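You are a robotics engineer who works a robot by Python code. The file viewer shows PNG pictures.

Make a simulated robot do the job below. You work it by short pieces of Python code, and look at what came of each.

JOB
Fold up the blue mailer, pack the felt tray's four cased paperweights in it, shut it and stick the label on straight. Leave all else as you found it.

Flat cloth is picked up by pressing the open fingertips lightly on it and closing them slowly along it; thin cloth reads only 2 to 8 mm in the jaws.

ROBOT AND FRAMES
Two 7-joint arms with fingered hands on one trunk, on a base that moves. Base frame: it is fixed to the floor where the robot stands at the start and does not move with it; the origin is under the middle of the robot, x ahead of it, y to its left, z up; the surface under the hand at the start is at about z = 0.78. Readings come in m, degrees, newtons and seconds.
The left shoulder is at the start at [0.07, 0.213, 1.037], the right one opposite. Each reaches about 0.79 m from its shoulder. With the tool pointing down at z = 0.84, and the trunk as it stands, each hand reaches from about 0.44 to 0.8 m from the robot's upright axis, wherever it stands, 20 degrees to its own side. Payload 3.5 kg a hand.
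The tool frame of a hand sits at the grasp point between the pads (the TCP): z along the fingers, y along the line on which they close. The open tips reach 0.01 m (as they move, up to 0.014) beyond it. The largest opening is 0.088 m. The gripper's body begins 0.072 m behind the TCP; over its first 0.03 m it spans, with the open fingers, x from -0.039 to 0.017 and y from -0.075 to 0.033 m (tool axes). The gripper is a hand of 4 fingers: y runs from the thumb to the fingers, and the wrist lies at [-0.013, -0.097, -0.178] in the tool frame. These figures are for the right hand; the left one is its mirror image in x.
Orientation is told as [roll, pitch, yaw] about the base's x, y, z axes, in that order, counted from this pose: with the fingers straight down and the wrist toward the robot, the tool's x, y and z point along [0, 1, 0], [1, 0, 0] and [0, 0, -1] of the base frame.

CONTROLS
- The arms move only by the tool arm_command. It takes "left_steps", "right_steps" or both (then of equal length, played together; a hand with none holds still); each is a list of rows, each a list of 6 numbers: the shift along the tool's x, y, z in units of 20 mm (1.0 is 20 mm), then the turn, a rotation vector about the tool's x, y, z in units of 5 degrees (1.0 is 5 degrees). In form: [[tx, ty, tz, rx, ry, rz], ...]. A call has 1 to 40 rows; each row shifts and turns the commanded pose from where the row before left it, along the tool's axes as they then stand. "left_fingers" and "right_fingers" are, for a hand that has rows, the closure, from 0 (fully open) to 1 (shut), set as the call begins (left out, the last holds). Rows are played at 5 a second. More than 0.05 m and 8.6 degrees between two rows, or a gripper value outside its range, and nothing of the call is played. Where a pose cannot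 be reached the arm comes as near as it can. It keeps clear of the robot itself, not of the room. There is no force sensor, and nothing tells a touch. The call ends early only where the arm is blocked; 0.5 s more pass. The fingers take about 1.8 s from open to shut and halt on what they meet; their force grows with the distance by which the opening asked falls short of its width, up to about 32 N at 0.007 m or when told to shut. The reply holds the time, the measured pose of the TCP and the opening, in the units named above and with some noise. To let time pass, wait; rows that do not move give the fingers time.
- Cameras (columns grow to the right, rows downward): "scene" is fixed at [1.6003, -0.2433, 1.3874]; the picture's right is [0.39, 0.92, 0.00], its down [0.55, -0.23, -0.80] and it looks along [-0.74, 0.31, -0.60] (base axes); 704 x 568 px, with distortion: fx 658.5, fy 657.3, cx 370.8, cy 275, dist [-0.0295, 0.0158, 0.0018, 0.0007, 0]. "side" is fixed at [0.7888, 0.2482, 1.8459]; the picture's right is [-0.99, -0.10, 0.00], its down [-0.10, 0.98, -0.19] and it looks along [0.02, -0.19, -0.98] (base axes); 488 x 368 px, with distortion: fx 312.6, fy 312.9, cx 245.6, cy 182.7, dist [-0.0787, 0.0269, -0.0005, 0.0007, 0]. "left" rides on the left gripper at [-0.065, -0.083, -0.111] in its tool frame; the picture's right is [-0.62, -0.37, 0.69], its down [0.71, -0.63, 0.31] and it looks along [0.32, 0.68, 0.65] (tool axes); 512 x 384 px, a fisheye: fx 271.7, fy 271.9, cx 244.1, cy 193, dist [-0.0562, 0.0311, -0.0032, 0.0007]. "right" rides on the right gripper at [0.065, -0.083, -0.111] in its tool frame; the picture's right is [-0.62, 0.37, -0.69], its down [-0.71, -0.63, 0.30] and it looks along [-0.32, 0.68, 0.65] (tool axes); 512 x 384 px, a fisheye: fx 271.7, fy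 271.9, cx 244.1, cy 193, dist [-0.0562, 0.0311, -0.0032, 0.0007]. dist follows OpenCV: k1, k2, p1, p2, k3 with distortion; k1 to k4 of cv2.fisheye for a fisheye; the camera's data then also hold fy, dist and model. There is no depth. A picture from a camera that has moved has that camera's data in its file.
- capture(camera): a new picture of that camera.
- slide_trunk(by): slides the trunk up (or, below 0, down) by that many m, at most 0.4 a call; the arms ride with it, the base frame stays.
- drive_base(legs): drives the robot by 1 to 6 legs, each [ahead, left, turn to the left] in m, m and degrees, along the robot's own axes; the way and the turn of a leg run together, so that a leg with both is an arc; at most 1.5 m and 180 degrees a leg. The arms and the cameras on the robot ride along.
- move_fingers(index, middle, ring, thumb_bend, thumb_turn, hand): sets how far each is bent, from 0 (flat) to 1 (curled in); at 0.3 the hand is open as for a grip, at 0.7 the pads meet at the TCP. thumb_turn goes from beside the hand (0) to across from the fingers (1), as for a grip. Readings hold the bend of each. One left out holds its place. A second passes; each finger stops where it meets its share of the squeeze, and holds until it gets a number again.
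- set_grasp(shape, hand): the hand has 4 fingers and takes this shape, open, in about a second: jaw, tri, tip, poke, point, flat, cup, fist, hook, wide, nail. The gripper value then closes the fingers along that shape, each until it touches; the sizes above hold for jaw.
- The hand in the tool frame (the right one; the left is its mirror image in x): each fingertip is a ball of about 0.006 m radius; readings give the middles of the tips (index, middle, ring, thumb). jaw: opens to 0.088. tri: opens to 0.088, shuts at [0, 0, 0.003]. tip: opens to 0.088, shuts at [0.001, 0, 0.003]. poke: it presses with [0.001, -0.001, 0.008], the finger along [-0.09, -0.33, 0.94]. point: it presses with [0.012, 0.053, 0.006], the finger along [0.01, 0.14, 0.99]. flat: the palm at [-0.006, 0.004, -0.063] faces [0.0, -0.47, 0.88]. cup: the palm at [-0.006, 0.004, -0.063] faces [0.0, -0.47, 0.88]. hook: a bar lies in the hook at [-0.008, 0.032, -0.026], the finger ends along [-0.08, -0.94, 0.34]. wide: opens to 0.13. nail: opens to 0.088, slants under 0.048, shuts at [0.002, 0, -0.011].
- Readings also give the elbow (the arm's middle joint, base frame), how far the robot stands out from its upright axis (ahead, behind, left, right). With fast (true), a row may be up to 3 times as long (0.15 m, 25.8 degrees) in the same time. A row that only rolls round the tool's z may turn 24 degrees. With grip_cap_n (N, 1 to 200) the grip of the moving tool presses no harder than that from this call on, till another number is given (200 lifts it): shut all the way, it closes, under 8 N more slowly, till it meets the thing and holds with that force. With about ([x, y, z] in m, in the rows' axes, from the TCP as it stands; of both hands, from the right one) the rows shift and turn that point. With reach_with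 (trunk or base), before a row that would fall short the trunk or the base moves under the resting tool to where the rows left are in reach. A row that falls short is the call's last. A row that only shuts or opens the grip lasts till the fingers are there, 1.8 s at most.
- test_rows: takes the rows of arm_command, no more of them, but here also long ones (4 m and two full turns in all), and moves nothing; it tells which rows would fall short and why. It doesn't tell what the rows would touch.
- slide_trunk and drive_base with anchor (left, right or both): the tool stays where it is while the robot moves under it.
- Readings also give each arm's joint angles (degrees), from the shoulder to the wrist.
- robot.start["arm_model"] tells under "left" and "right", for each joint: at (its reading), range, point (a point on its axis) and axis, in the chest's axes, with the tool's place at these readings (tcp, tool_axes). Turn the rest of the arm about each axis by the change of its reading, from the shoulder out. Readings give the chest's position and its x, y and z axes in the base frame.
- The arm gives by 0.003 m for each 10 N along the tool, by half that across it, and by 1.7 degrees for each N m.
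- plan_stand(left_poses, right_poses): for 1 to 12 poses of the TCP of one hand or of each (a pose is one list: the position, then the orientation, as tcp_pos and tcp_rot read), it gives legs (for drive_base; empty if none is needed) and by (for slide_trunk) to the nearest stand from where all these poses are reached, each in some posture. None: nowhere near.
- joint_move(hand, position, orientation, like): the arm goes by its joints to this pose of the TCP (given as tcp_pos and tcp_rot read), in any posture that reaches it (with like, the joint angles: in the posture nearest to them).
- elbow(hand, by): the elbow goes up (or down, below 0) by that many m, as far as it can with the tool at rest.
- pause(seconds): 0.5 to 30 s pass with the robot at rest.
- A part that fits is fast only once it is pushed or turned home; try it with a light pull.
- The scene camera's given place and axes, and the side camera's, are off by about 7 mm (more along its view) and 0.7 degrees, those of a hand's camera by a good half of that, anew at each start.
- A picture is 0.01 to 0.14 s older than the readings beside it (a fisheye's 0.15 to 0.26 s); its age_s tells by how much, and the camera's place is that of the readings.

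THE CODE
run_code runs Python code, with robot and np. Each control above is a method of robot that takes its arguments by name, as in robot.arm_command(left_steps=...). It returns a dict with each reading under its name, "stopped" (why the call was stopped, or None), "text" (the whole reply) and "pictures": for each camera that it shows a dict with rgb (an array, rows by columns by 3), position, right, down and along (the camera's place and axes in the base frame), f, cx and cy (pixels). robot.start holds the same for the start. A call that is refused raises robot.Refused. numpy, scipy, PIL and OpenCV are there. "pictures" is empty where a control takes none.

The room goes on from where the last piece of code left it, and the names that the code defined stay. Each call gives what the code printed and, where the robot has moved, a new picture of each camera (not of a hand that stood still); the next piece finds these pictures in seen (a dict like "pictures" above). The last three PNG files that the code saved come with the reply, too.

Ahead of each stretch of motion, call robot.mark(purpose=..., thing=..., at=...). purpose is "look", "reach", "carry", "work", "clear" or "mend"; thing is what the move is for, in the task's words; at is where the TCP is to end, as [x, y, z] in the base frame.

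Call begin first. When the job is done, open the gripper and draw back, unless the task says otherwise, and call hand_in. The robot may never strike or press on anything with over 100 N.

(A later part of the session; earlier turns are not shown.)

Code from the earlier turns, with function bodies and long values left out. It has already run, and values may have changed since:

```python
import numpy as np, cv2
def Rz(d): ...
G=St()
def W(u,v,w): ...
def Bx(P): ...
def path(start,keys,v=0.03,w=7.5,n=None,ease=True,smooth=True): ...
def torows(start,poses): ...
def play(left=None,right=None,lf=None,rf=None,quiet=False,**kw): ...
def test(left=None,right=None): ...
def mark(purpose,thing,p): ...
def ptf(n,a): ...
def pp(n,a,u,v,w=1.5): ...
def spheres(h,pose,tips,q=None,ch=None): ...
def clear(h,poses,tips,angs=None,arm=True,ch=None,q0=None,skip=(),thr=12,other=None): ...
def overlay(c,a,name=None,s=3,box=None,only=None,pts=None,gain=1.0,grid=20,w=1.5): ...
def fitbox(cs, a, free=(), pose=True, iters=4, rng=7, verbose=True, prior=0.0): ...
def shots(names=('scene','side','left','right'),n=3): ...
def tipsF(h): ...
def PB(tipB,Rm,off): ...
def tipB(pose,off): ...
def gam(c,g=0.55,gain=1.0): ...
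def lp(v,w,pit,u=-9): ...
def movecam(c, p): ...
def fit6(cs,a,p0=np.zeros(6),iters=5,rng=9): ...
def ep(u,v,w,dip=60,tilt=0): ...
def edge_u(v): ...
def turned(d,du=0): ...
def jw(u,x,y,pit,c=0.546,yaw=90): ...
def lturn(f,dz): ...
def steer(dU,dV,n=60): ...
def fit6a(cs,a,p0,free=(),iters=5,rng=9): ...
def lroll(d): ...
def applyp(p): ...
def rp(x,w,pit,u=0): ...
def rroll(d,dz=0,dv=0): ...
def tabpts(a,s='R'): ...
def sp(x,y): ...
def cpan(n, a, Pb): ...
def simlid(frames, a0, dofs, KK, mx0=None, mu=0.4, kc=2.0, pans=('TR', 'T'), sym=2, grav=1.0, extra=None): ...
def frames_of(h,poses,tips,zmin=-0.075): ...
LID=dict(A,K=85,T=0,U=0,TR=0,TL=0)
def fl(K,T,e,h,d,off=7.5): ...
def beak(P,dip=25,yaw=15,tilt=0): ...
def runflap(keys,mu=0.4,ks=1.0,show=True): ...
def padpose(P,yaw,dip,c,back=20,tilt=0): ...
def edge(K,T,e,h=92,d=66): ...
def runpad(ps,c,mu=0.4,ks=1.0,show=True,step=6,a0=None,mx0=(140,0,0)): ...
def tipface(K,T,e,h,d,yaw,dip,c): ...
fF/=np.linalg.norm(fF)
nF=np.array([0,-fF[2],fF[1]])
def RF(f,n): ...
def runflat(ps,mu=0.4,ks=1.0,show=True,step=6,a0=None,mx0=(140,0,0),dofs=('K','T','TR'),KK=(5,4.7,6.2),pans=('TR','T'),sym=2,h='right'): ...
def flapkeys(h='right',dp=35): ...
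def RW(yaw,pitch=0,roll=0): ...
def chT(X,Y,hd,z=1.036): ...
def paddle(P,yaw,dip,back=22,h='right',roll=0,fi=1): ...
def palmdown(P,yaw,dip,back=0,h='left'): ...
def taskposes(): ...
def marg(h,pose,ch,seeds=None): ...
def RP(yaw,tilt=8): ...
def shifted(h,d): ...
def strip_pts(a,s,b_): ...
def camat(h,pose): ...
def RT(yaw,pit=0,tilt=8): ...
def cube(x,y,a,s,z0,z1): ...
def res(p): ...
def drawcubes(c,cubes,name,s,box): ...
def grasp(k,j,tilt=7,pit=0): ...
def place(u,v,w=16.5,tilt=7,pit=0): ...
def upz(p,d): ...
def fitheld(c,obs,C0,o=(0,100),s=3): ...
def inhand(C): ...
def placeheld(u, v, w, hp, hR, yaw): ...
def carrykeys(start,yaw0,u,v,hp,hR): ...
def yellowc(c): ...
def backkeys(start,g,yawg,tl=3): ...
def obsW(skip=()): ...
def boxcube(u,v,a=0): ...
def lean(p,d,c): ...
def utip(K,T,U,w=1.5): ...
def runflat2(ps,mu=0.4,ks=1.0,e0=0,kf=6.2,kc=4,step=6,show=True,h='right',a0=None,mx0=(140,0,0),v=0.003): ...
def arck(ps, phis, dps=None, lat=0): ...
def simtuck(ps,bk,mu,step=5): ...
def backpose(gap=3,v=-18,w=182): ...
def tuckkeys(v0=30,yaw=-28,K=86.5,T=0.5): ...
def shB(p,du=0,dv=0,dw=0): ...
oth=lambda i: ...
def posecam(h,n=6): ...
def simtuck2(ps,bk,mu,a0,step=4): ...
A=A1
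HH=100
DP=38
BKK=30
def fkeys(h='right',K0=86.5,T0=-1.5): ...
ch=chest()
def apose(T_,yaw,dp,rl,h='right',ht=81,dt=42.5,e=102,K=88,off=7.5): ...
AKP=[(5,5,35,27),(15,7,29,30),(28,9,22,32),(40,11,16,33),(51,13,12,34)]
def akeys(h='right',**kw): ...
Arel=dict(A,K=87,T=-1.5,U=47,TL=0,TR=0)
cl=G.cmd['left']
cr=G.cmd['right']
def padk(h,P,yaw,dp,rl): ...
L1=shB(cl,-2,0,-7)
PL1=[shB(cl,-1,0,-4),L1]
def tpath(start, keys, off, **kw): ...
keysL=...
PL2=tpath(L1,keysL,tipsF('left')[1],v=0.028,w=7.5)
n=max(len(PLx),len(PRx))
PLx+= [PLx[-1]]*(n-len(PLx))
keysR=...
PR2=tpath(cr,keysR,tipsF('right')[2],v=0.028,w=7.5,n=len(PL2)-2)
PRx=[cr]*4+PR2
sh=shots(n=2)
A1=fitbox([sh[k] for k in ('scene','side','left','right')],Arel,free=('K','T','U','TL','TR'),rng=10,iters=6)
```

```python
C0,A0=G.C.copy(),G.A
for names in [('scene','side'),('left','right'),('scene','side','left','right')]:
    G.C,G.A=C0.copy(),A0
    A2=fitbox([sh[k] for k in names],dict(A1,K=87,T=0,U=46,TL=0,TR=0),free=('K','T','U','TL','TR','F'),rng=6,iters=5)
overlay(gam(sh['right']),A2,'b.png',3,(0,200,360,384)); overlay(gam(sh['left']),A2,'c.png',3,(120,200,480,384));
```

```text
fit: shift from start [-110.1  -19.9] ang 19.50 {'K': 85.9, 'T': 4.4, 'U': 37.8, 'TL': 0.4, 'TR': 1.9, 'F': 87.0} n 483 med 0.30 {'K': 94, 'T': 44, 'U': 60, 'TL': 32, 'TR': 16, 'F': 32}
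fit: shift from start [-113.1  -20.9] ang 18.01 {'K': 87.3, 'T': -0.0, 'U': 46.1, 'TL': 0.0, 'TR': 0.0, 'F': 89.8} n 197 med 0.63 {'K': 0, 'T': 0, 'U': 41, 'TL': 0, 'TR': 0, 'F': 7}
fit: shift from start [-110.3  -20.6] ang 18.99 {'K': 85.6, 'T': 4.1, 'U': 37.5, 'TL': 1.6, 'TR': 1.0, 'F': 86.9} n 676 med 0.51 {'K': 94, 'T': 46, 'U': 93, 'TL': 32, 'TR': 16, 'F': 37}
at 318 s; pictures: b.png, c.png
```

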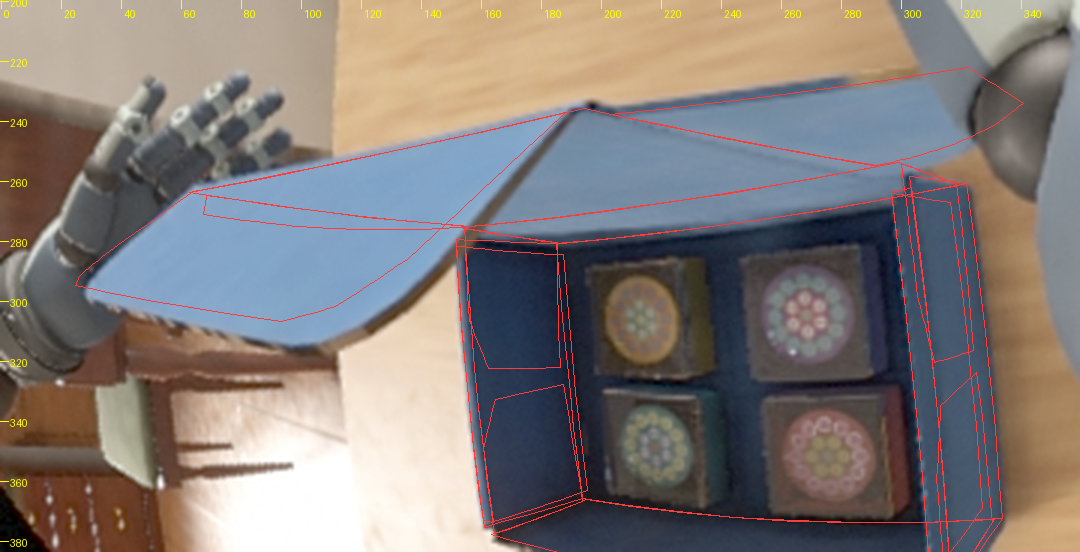

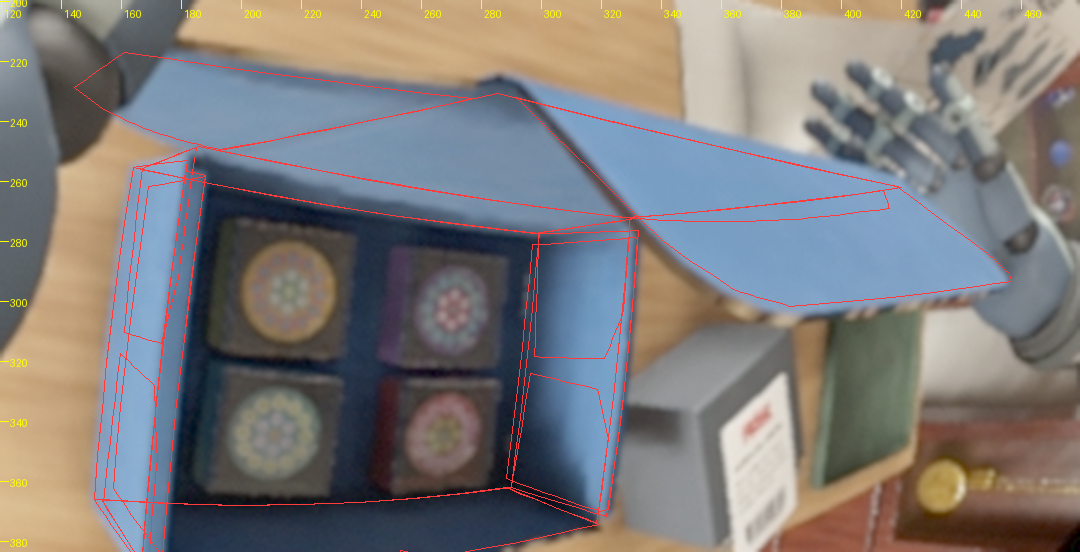

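```python
A=A2
offs={h:tipsF(h)[2] for h in ('left','right')}
FKh={h:fkeys(h) for h in ('left','right')}
P1={h:tpath(G.cmd[h],FKh[h][1:6],offs[h],v=0.011,w=5,n=10,ease=False) for h in ('left','right')}
print([np.round(tipB(p,offs['right'])).tolist() for p in P1['right']])
mark('work','blue mailer dust flaps',FKh['right'][-1])
play(left=P1['left'],right=P1['right'])
sh=shots(n=2)
A1=fitbox([sh[k] for k in ('scene','side','left','right')],dict(A,K=88,T=15,TL=28,TR=28),free=('K','T','U','TL','TR'),rng=12,iters=6)
overlay(sh['scene'],A1,'a.png',3,(250,10,520,250)); overlay(gam(sh['right']),A1,'b.png',2); overlay(gam(sh['left']),A1,'c.png',2);
```

```text
[[114.0, -164.0, 157.0], [103.0, -164.0, 157.0], [92.0, -165.0, 156.0], [81.0, -166.0, 155.0], [70.0, -168.0, 152.0], [64.0, -168.0, 150.0], [60.0, -168.0, 149.0], [56.0, -167.0, 148.0], [52.0, -166.0, 147.0], [48.0, -164.0, 147.0]]
left B [ 19.3 112.9 214. ] err mm [-1.6 -0.5 -0.8] deg 0.3 flat gap 0.0 bend [0.0, 0.0, 0.0, 0.7, 0.0] q [98.5, 48.4, 95.8, 86.0, 45.1, 2.6, 33.8]
    tips B [[70.0, 168.1, 175.4], [65.3, 165.2, 154.8], [47.0, 164.7, 145.8], [54.9, 173.3, 217.7]]
right B [  20.  -114.6  212.9] err mm [-0.9 -1.2 -1.9] deg 0.4 flat gap 0.0 bend [0.0, 0.0, 0.0, 0.32, 0.0] q [102.6, 38.0, 88.6, 85.6, 41.6, 7.2, 42.3]
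    tips B [[70.6, -168.6, 174.4], [65.1, -164.1, 154.9], [47.4, -166.6, 145.1], [56.6, -175.6, 216.8]]
t 320.3 stopped None chest [0.0277, -0.0805, 1.0358]
fit: shift from start [-113.9  -20. ] ang 19.29 {'K': 85.9, 'T': 19.1, 'U': 34.6, 'TL': 27.9, 'TR': 34.8} n 572 med 0.50 {'K': 91, 'T': 31, 'U': 92, 'TL': 26, 'TR': 36}
at 320 s; pictures: scene, right, left, side, a.png, b.png, c.png
```

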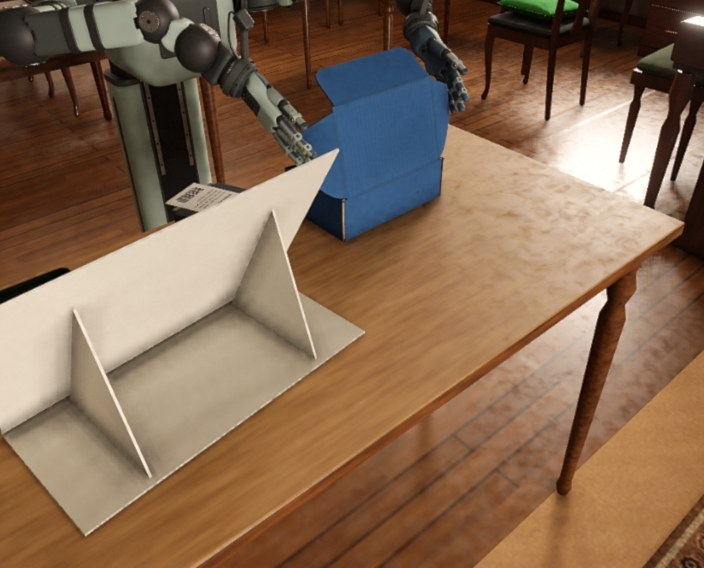

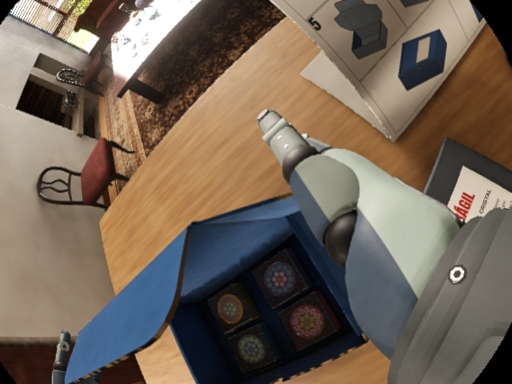

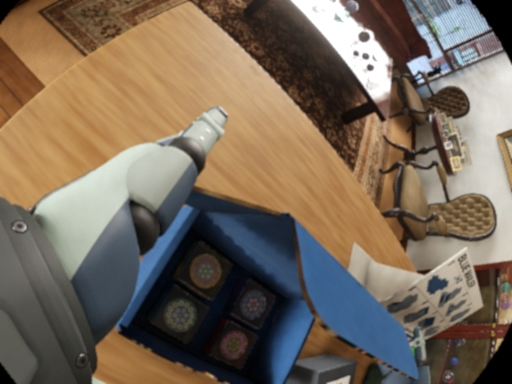

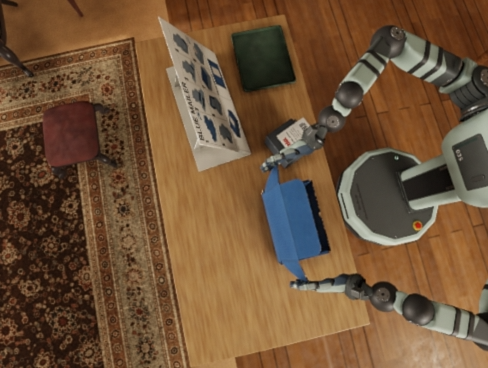

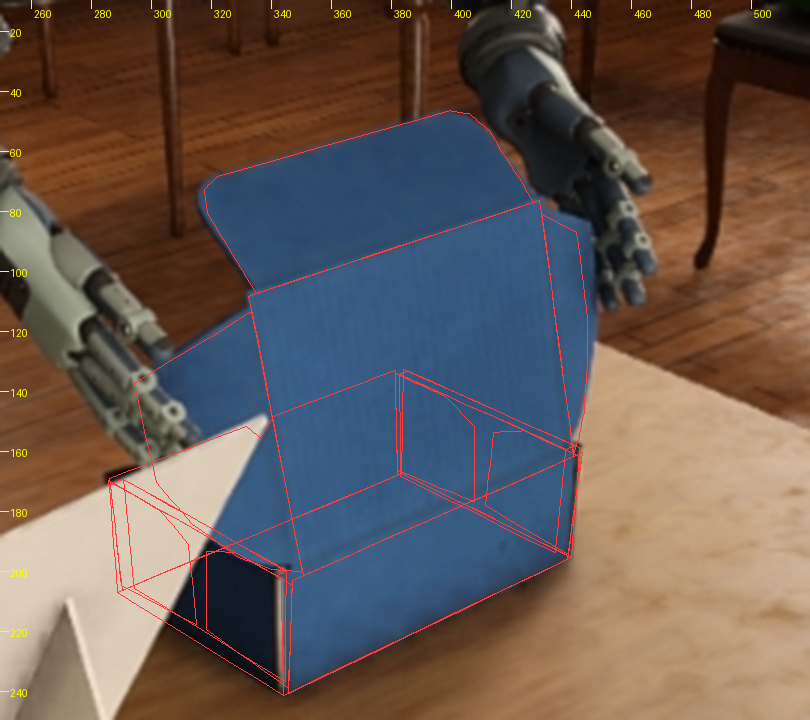

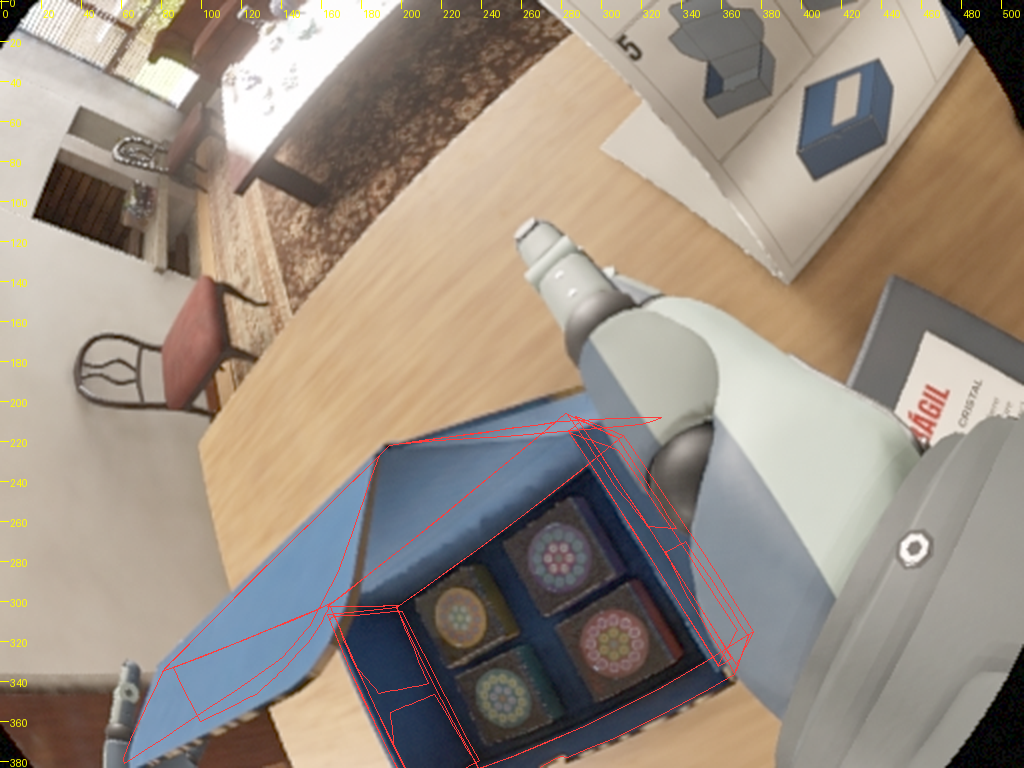

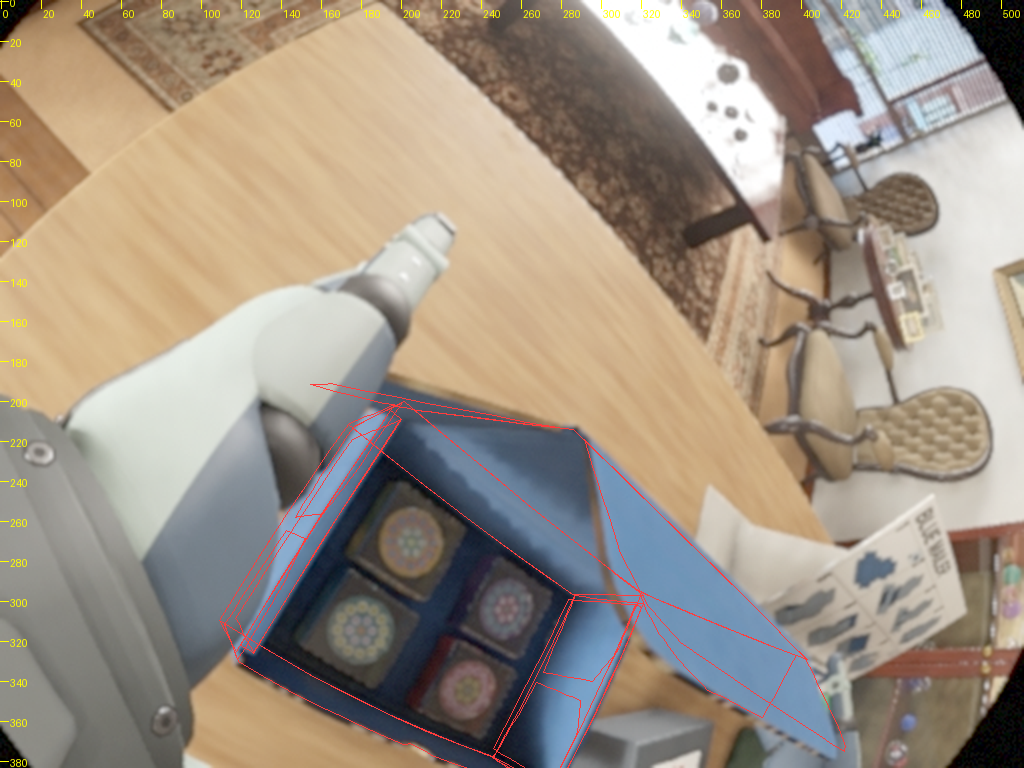

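```python
C0,A0=G.C.copy(),G.A
A2=fitbox([sh[k] for k in ('scene','side','left','right')],dict(A1,K=89,T=16,U=42,TL=20,TR=20),free=('K','T','U','TL','TR'),rng=5,iters=6)
overlay(sh['scene'],A2,'a.png',3,(250,10,520,250)); overlay(gam(sh['right']),A2,'b.png',3,(30,170,390,384)); overlay(gam(sh['left']),A2,'c.png',3,(100,170,460,384));
```

```text
fit: shift from start [-113.8  -19.9] ang 19.21 {'K': 92.4, 'T': 9.9, 'U': 41.1, 'TL': 21.2, 'TR': 19.8} n 512 med 0.47 {'K': 88, 'T': 1, 'U': 93, 'TL': 24, 'TR': 19}
at 320 s; pictures: a.png, b.png, c.png
```

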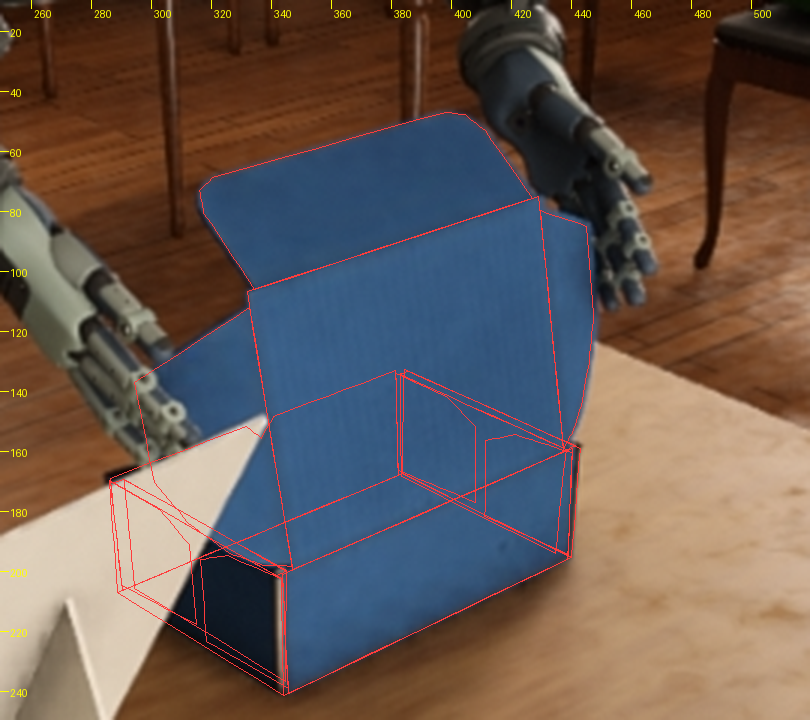

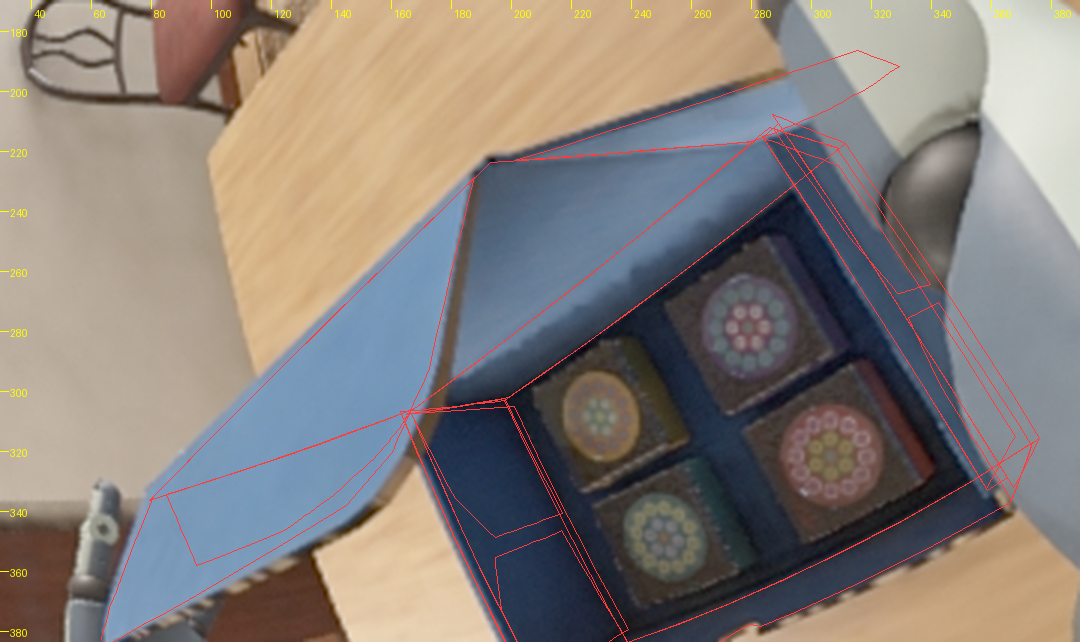

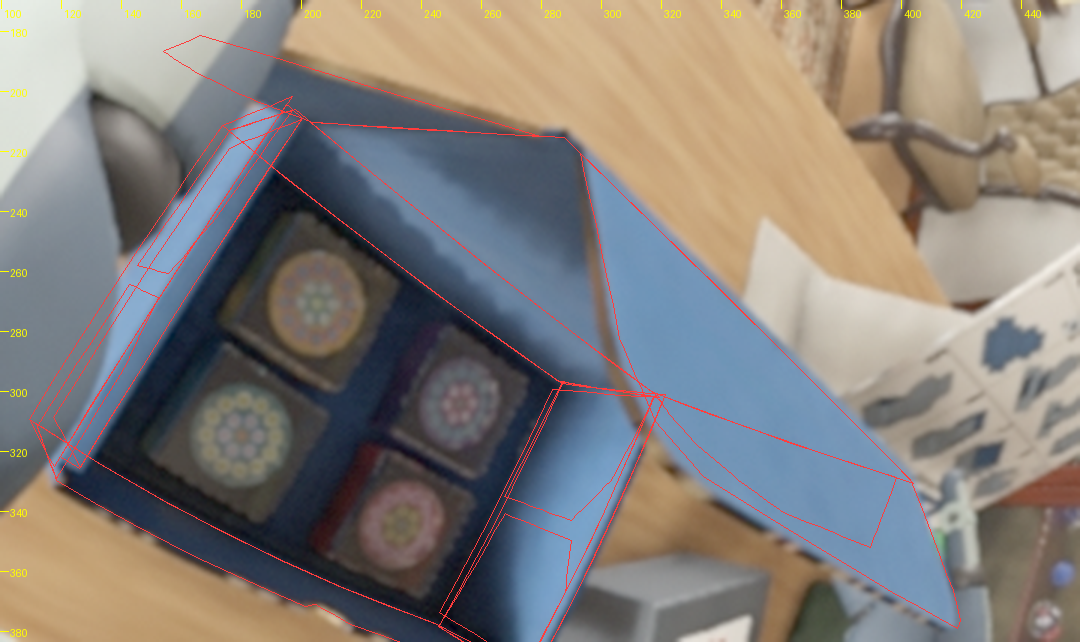

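```python
A=dict(A2,U=43)
for h in ('left','right'):
    p=posecam(h); n='T'+h[0].upper(); E1=pp(n,A,152+66,(173 if h=='left' else -173)); E2=pp(n,A,152+119,(173 if h=='left' else -173))
    tip=tipB(p,tipsF(h)[2]); f=Rz(-G.A)@p[1]@fF; e=(E2-E1)/53
    s,t=np.linalg.lstsq(np.c_[-f,-e],E1-tip,rcond=None)[0]; print(h,'back %.1f h %.1f dist %.1f'%(s,66+t,np.linalg.norm(tip-f*s-E1-e*t)),np.round(Bx(p[0])-Bx(G.cmd[h][0]),1))
def inw(h,p,d): return shB(p,0,d if h=='right' else -d,0)
KS={}
for h in ('left','right'):
    E_=[(edge(90,10,36,HH)+[0,2,0],13,18),(edge(90,7,52,HH)+[0,3,0],10,20),(edge(89.5,5,70,HH)+[0,3.5,0],6,24),(edge(89.5,4,82,HH)+[0,3.5,0],5,24)]
    KS[h]=[paddle(P,y,DP,BKK,h,rl,2) for P,y,rl in E_]+[inw(h,apose(4,5,35,27,h,K=89.5),3)]
P2={h:tpath(G.cmd[h],KS[h],offs[h],v=0.010,w=5,n=9) for h in KS}
print([np.round(tipB(p,offs['right'])).tolist() for p in [G.cmd['right']]+P2['right']])
test(left=P2['left'],right=P2['right'])
```

```text
left back 25.4 h 91.2 dist 0.4 [-2.  -0.1 -2.1]
right back 22.7 h 89.5 dist 1.3 [-0.4 -1.1 -1.7]
[[51.0, -164.0, 147.0], [45.0, -160.0, 148.0], [40.0, -154.0, 149.0], [36.0, -147.0, 149.0], [33.0, -139.0, 150.0], [31.0, -130.0, 151.0], [29.0, -121.0, 151.0], [29.0, -113.0, 152.0], [29.0, -106.0, 154.0], [30.0, -102.0, 155.0]]
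every row is in reach
left fingertips at the last pose, as now bent (base frame): [[0.637, 0.289, 0.962], [0.636, 0.281, 0.943], [0.622, 0.269, 0.935], [0.618, 0.289, 1.005]]
right fingertips at the last pose, as now bent (base frame): [[0.714, 0.07, 0.962], [0.708, 0.078, 0.944], [0.691, 0.076, 0.934], [0.701, 0.056, 1.003]]
at 320 s; pictures: scene, side
```

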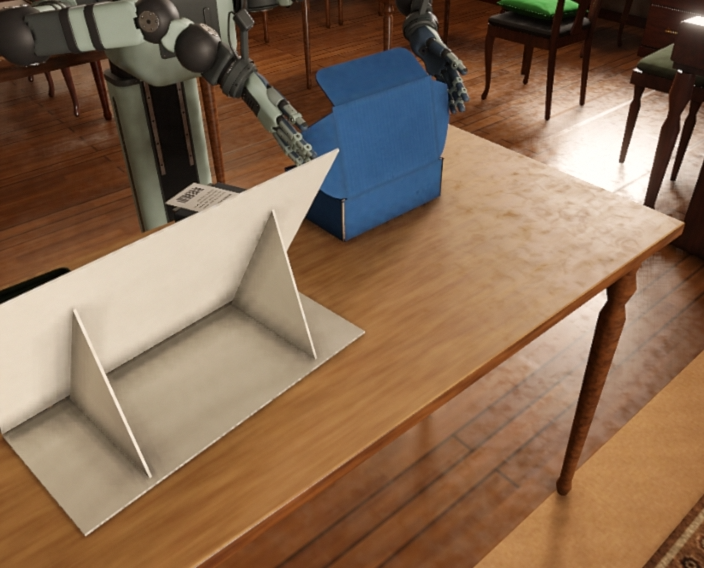

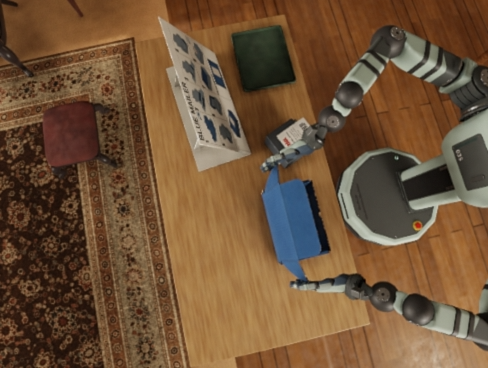

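```python
sg={'left':-1,'right':1}
def mirv(P,h): return np.array(P)*[1,sg[h],1]
offC={}
for h in ('left','right'):
    Ec=mirv(edge(A['K'],A['T'],A['T'+h[0].upper()],90),h); offC[h]=G.cmd[h][1].T@(W(*Ec)-G.cmd[h][0]); print(h,np.round((offC[h]-tipsF(h)[2])@np.c_[[1,0,0],fF,nF]*1000,1))
def Rp(h,y,dp,rl): return paddle([0,0,0],y,dp,0,h,rl,2)[1]
for h in KS:
    KS[h]=[PB(mirv(edge(K_,T_,e,90)+[0,x,0],h),Rp(h,y,dp,rl),offC[h]) for K_,T_,e,x,y,dp,rl in [(91,9,34,0.5,13,35,19),(90.5,7,52,1,10,30,22),(90,5,68,1,7,25,25),(90,4,78,1,6,22,27)]]
def flapco(h,P,K_,T_,e):
    Rm_,t_=ptf('TR',dict(LID,K=K_,T=T_,TR=e)); q=(mirv(P,h)-t_)@Rm_; return np.round([q[0]-152,-q[1]-107,q[2]-1.5],1)
for k,(K_,T_,e) in zip(KS['right'],[(91,9,34),(90.5,7,52),(90,5,68),(90,4,78)]): print(e,[flapco('right',tipB(k,tipsF('right')[i]),K_,T_,e).tolist() for i in (2,1,0)])
```

```text
left [  3.3 -24.8  -0.4]
right [ -1.2 -22.8  -0.4]
34 [[74.9, 52.7, -11.0], [80.7, 44.1, -28.3], [101.0, 41.4, -34.7]]
52 [[77.2, 48.6, -8.0], [85.0, 37.2, -22.5], [105.9, 35.6, -27.3]]
68 [[79.7, 45.9, -4.4], [89.4, 33.0, -16.4], [110.5, 33.4, -20.7]]
78 [[81.2, 44.9, -1.4], [91.7, 31.1, -11.7], [112.6, 32.4, -16.4]]
at 320 s; pictures: none, as the robot has not moved
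```

```python
def tippose(h,K_,T_,e,ht,dt,y,dp,rl,x=0): return PB(mirv(fl(K_,T_,e,ht,dt,7.5)+[0,x,0],h),Rp(h,y,dp,rl),tipsF(h)[2])
for h in KS:
    KS[h]=[PB(mirv(edge(K_,T_,e,90)+[0,x,0],h),Rp(h,y,dp,rl),offC[h]) for K_,T_,e,x,y,dp,rl in [(91,9,34,0.5,13,31,19),(90.5,7,50,1,10,24,22)]]
    print(flapco(h,tipB(KS[h][-1],tipsF(h)[2]),90.5,7,50))
    KS[h]+=[tippose(h,K_,T_,e,81,dt,y,dp,rl,x) for K_,T_,e,dt,y,dp,rl,x in [(90,5,66,47.5,8,23,25,1.5),(90,4,82,48.5,6,22,27,2),(90,4,93,49.5,6,22,29,2.5),(90,5,102,50,6,22,30,2.5)]]
P2={h:tpath(G.cmd[h],KS[h],offs[h],v=0.010,w=5,n=10) for h in KS}
print([np.round(tipB(p,offs['right'])).tolist() for p in [G.cmd['right']]+P2['right']])
for h in KS: clear(h,P2[h],tipsF(h),None)
play(left=P2['left'],right=P2['right'])
sh=shots(n=2)
A1=fitbox([sh[k] for k in ('scene','side','left','right')],dict(A,K=90,T=6,TL=100,TR=100),free=('K','T','U','TL','TR'),rng=8,iters=6)
overlay(sh['scene'],A1,'a.png',3,(250,10,520,250)); overlay(gam(sh['right']),A1,'b.png',2); overlay(gam(sh['left']),A1,'c.png',2);
```

```text
[ 79.8  45.9 -11.2]
[79.2 47.9 -9.2]
[[51.0, -164.0, 147.0], [47.0, -161.0, 147.0], [43.0, -156.0, 148.0], [39.0, -151.0, 149.0], [36.0, -145.0, 151.0], [32.0, -137.0, 153.0], [28.0, -128.0, 154.0], [25.0, -120.0, 154.0], [22.0, -112.0, 154.0], [21.0, -105.0, 153.0], [20.0, -101.0, 153.0]]
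left clear: free
   q end [ 99.  49.  82. 110.  19.  39.  52.] min margin [ 71.  72.  53.  34.  45.  76. 120.]
right clear: free
   q end [101.  35.  80. 105.  22.  45.  60.] min margin [ 68.  58.  60.  39.  47.  70. 112.]
left B [-15.   58.8 224.6] err mm [-2.8 -1.6 -0.6] deg 0.3 flat gap 0.0 bend [0.0, 0.0, 0.0, 0.7, 0.0] q [88.0, 50.1, 96.3, 111.5, 23.7, 41.0, 46.8]
    tips B [[30.1, 117.0, 183.5], [31.8, 108.7, 163.9], [17.1, 100.5, 152.8], [3.6, 126.3, 218.9]]
right B [-13.  -59.1 224.5] err mm [-0.8  1.3 -0.7] deg 0.4 flat gap 0.0 bend [0.0, 0.0, 0.0, 0.32, 0.0] q [92.5, 36.3, 91.1, 106.2, 25.2, 46.9, 53.0]
    tips B [[32.5, -116.1, 184.0], [33.5, -106.2, 165.7], [17.7, -102.3, 152.6], [6.4, -127.4, 219.1]]
t 322.8 stopped None chest [0.0275, -0.0803, 1.0369]
fit: shift from start [-116.3  -20.4] ang 19.29 {'K': 91.2, 'T': 2.7, 'U': 44.8, 'TL': 109.4, 'TR': 101.1} n 523 med 0.50 {'K': 92, 'T': 51, 'U': 51, 'TL': 42, 'TR': 39}
at 323 s; pictures: scene, right, left, side, a.png, b.png, c.png
```

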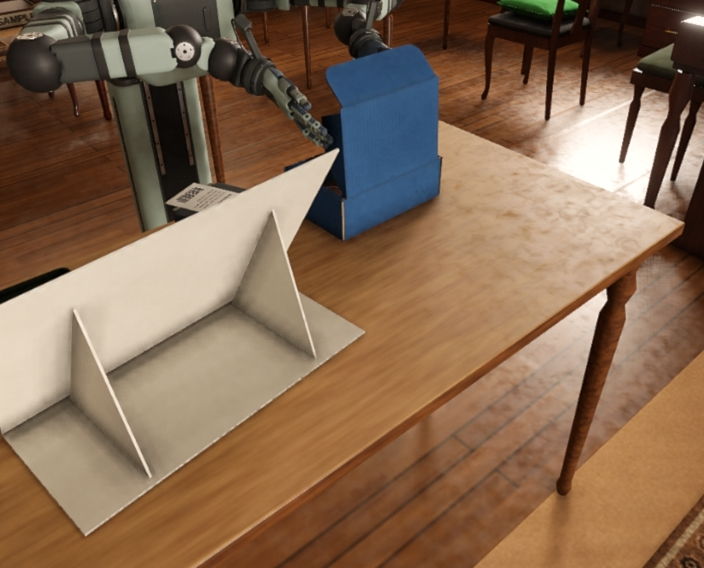

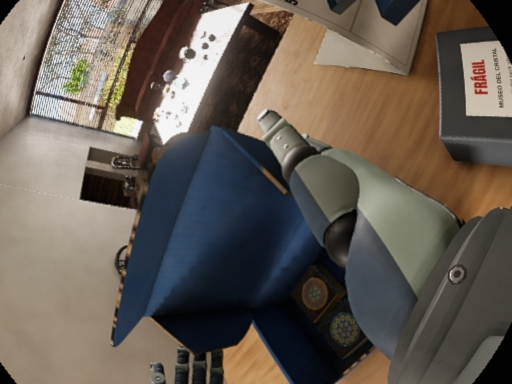

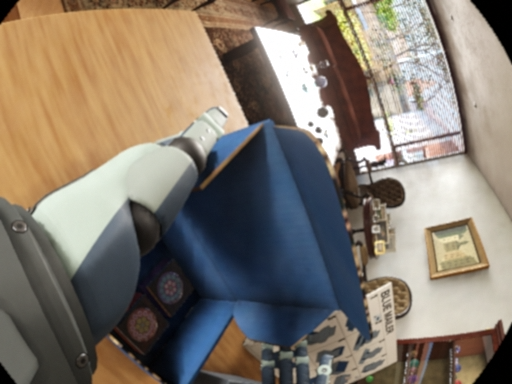

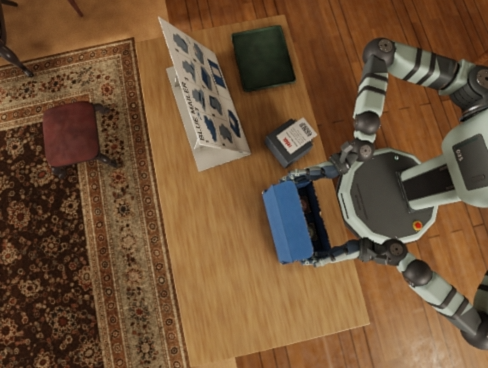

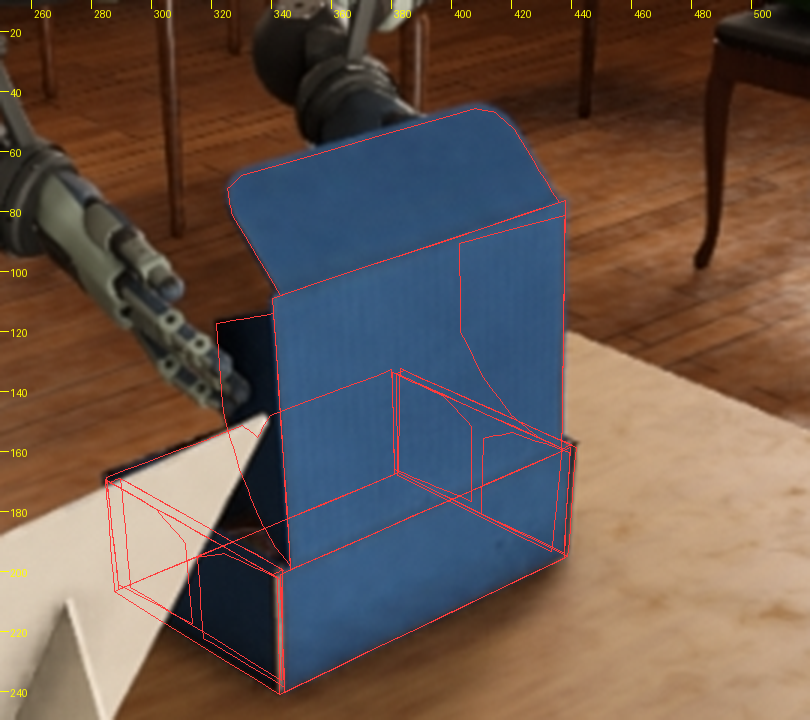

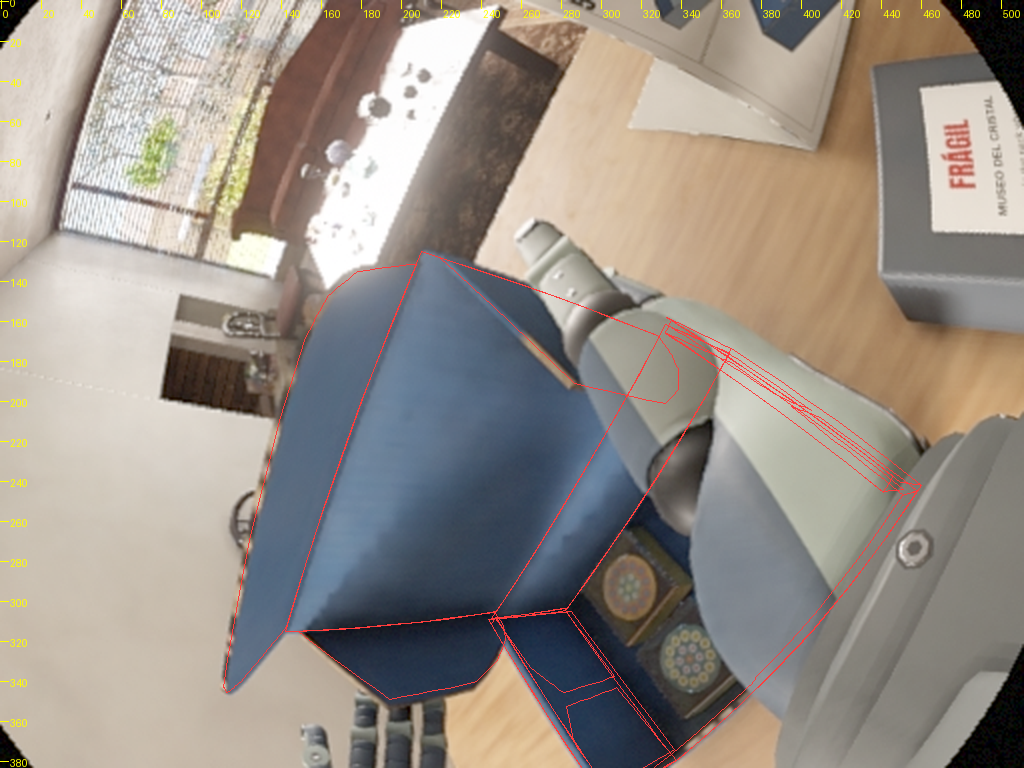

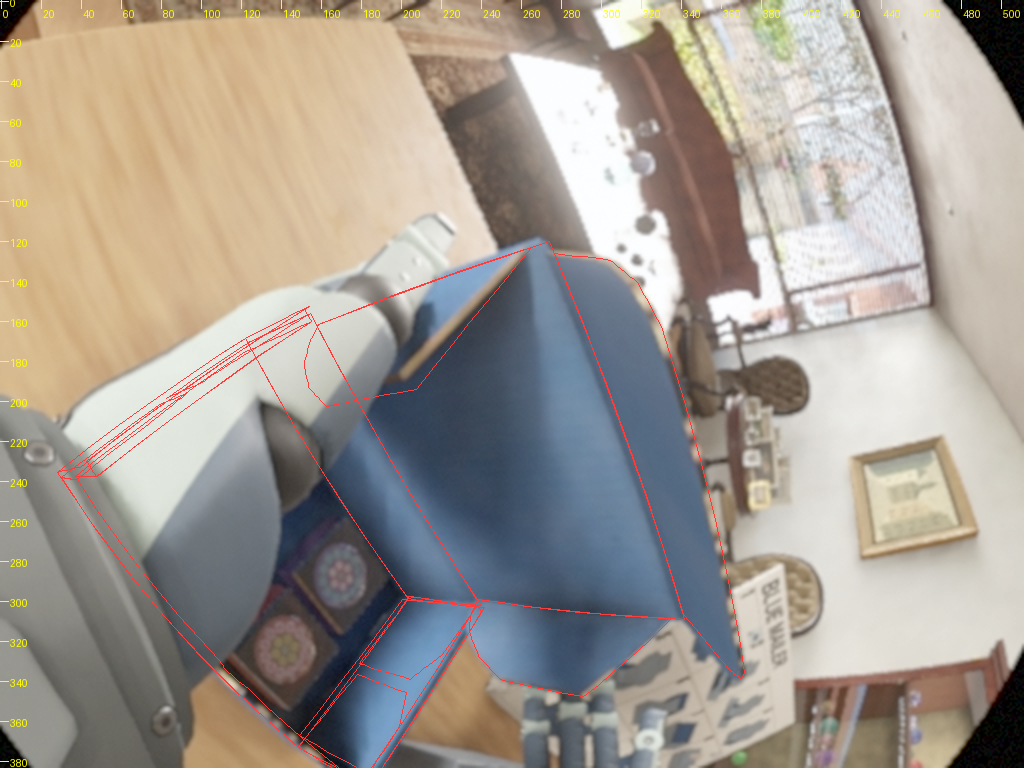

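```python
A=dict(A1,TL=103,TR=101.5,K=91.2,T=2.7)
for h in KS:
    p=posecam(h); print(h,[flapco(h,tipB(p,tipsF(h)[i]),A['K'],A['T'],A['T'+h[0].upper()]).tolist() for i in (2,1,0)],np.round(tipB(G.cmd[h],tipsF(h)[2]),1),np.round(tipB(p,tipsF(h)[2]),1))
HG=pp('K',dict(A,K=91.5),152,0,1.5); print(HG)
def arcpt(P,dphi,dr=0):
    r=np.array([P[0]-HG[0],P[2]-HG[2]]); l=np.linalg.norm(r); a=np.arctan2(r[1],r[0])+np.radians(dphi)
    return np.array([HG[0]+(l+dr)*np.cos(a),P[1],HG[2]+(l+dr)*np.sin(a)])
ARC=[(11,7,21,31),(23,9,19,32),(35,11,15,33),(46,13,12,34)]
KA={h:[PB(arcpt(tipB(G.cmd[h],tipsF(h)[2]),dphi),Rp(h,y,dp,rl),tipsF(h)[2]) for dphi,y,dp,rl in ARC] for h in KS}
P3={h:tpath(G.cmd[h],KA[h],offs[h],v=0.010,w=5,n=9) for h in KS}
print([np.round(tipB(p,offs['right'])).tolist() for p in [G.cmd['right']]+P3['right']])
for h in KS: clear(h,KA[h],tipsF(h),lambda i:dict(A,K=91.5,T=2.7+ARC[i][0]),thr=12,skip=[('TR','ring'),('TL','ring')])
test(left=P3['left'],right=P3['right'])
```

```text
left [[80.0, 50.5, -5.9], [90.2, 33.6, -10.2], [110.9, 32.7, -15.8]] [ 22.2 102.3 152.8] [ 19.6 101.4 152.8]
right [[80.0, 48.4, -4.8], [90.2, 31.7, -9.6], [110.9, 30.9, -15.3]] [  21.9 -100.6  152.8] [  21.7 -102.1  153. ]
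[75.03672888  0.         76.47429937]
[[22.0, -101.0, 153.0], [15.0, -101.0, 148.0], [9.0, -101.0, 142.0], [3.0, -101.0, 136.0], [-2.0, -101.0, 128.0], [-7.0, -101.0, 120.0], [-11.0, -101.0, 111.0], [-14.0, -101.0, 103.0], [-16.0, -101.0, 96.0], [-17.0, -101.0, 91.0]]
left clear: TL/ringT -1@0, TL/midT 2@3, TL/mid 4@2, TL/idxT 7@2, IL/ringT 10@3, PL/ringT 10@3, TL/idx 10@2, PL/ring 10@3, IL/ring 10@3
   q end [ 75.  57.  80. 117. -24.  33.  17.] min margin [ 83.  75.  54.  26.  60.  74. 128.]
right clear: TR/ringT -4@2, TR/midT -0@3, TR/mid 2@2, TR/idxT 5@2, TR/idx 7@1, PR/ringT 10@3, IR/ringT 10@3, IR/ring 11@3, PR/ring 11@3, T/idxT 12@3
   q end [ 83.  42.  70. 113. -30.  42.  19.] min margin [ 78.  61.  60.  30.  54.  67. 121.]
every row is in reach
left fingertips at the last pose, as now bent (base frame): [[0.581, 0.272, 0.902], [0.588, 0.263, 0.884], [0.577, 0.251, 0.872], [0.546, 0.276, 0.933]]
right fingertips at the last pose, as now bent (base frame): [[0.66, 0.048, 0.902], [0.658, 0.061, 0.885], [0.643, 0.06, 0.869], [0.637, 0.022, 0.931]]
at 323 s; pictures: scene, side
```

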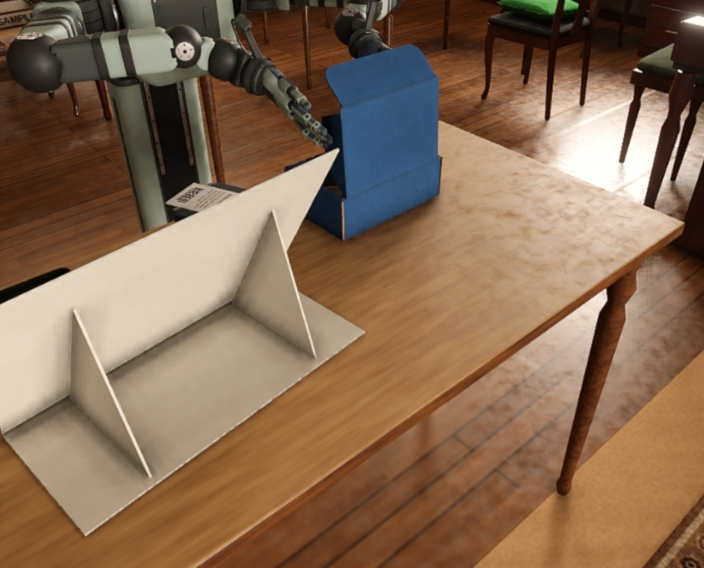

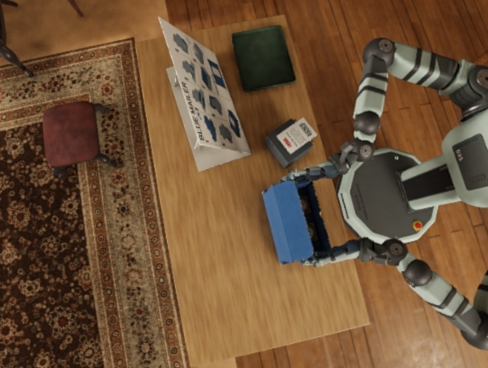

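```python
mark('work','blue mailer lid',KA['right'][-1])
play(left=P3['left'],right=P3['right'])
sh=shots(n=2)
A1=fitbox([sh[k] for k in ('scene','side','left','right')],dict(A,K=91,T=47,TL=102,TR=102),free=('K','T','U'),rng=10,iters=6)
overlay(sh['scene'],A1,'a.png',3,(250,50,520,250)); overlay(gam(sh['right']),A1,'b.png',2); overlay(gam(sh['left']),A1,'c.png',2);
```

```text
left B [-63.7  70.3 161.8] err mm [-0.2 -1.7  0.9] deg 0.3 flat gap 0.0 bend [0.0, 0.0, 0.03, 0.7, 0.0] q [70.1, 57.8, 87.6, 118.1, -20.5, 33.0, 15.8]
    tips B [[-6.8, 119.3, 123.5], [-3.9, 108.2, 104.9], [-17.6, 95.2, 96.8], [-37.1, 134.7, 153.3]]
right B [-61.8 -69.2 160.7] err mm [ 1.9  1.1 -0. ] deg 0.3 flat gap 0.0 bend [0.0, 0.0, 0.0, 0.32, 0.0] q [80.8, 42.8, 73.3, 113.8, -28.5, 42.0, 17.8]
    tips B [[-4.5, -116.6, 122.9], [-1.5, -107.1, 104.4], [-14.8, -98.3, 91.8], [-34.1, -134.2, 152.2]]
t 326.0 stopped None chest [0.0277, -0.0811, 1.0351]
fit: shift from start [-116.1  -20.2] ang 19.17 {'K': 90.2, 'T': 49.8, 'U': 44.8} n 407 med 0.52 {'K': 94, 'T': 1, 'U': 0}
at 326 s; pictures: scene, right, left, side, a.png, b.png, c.png
```

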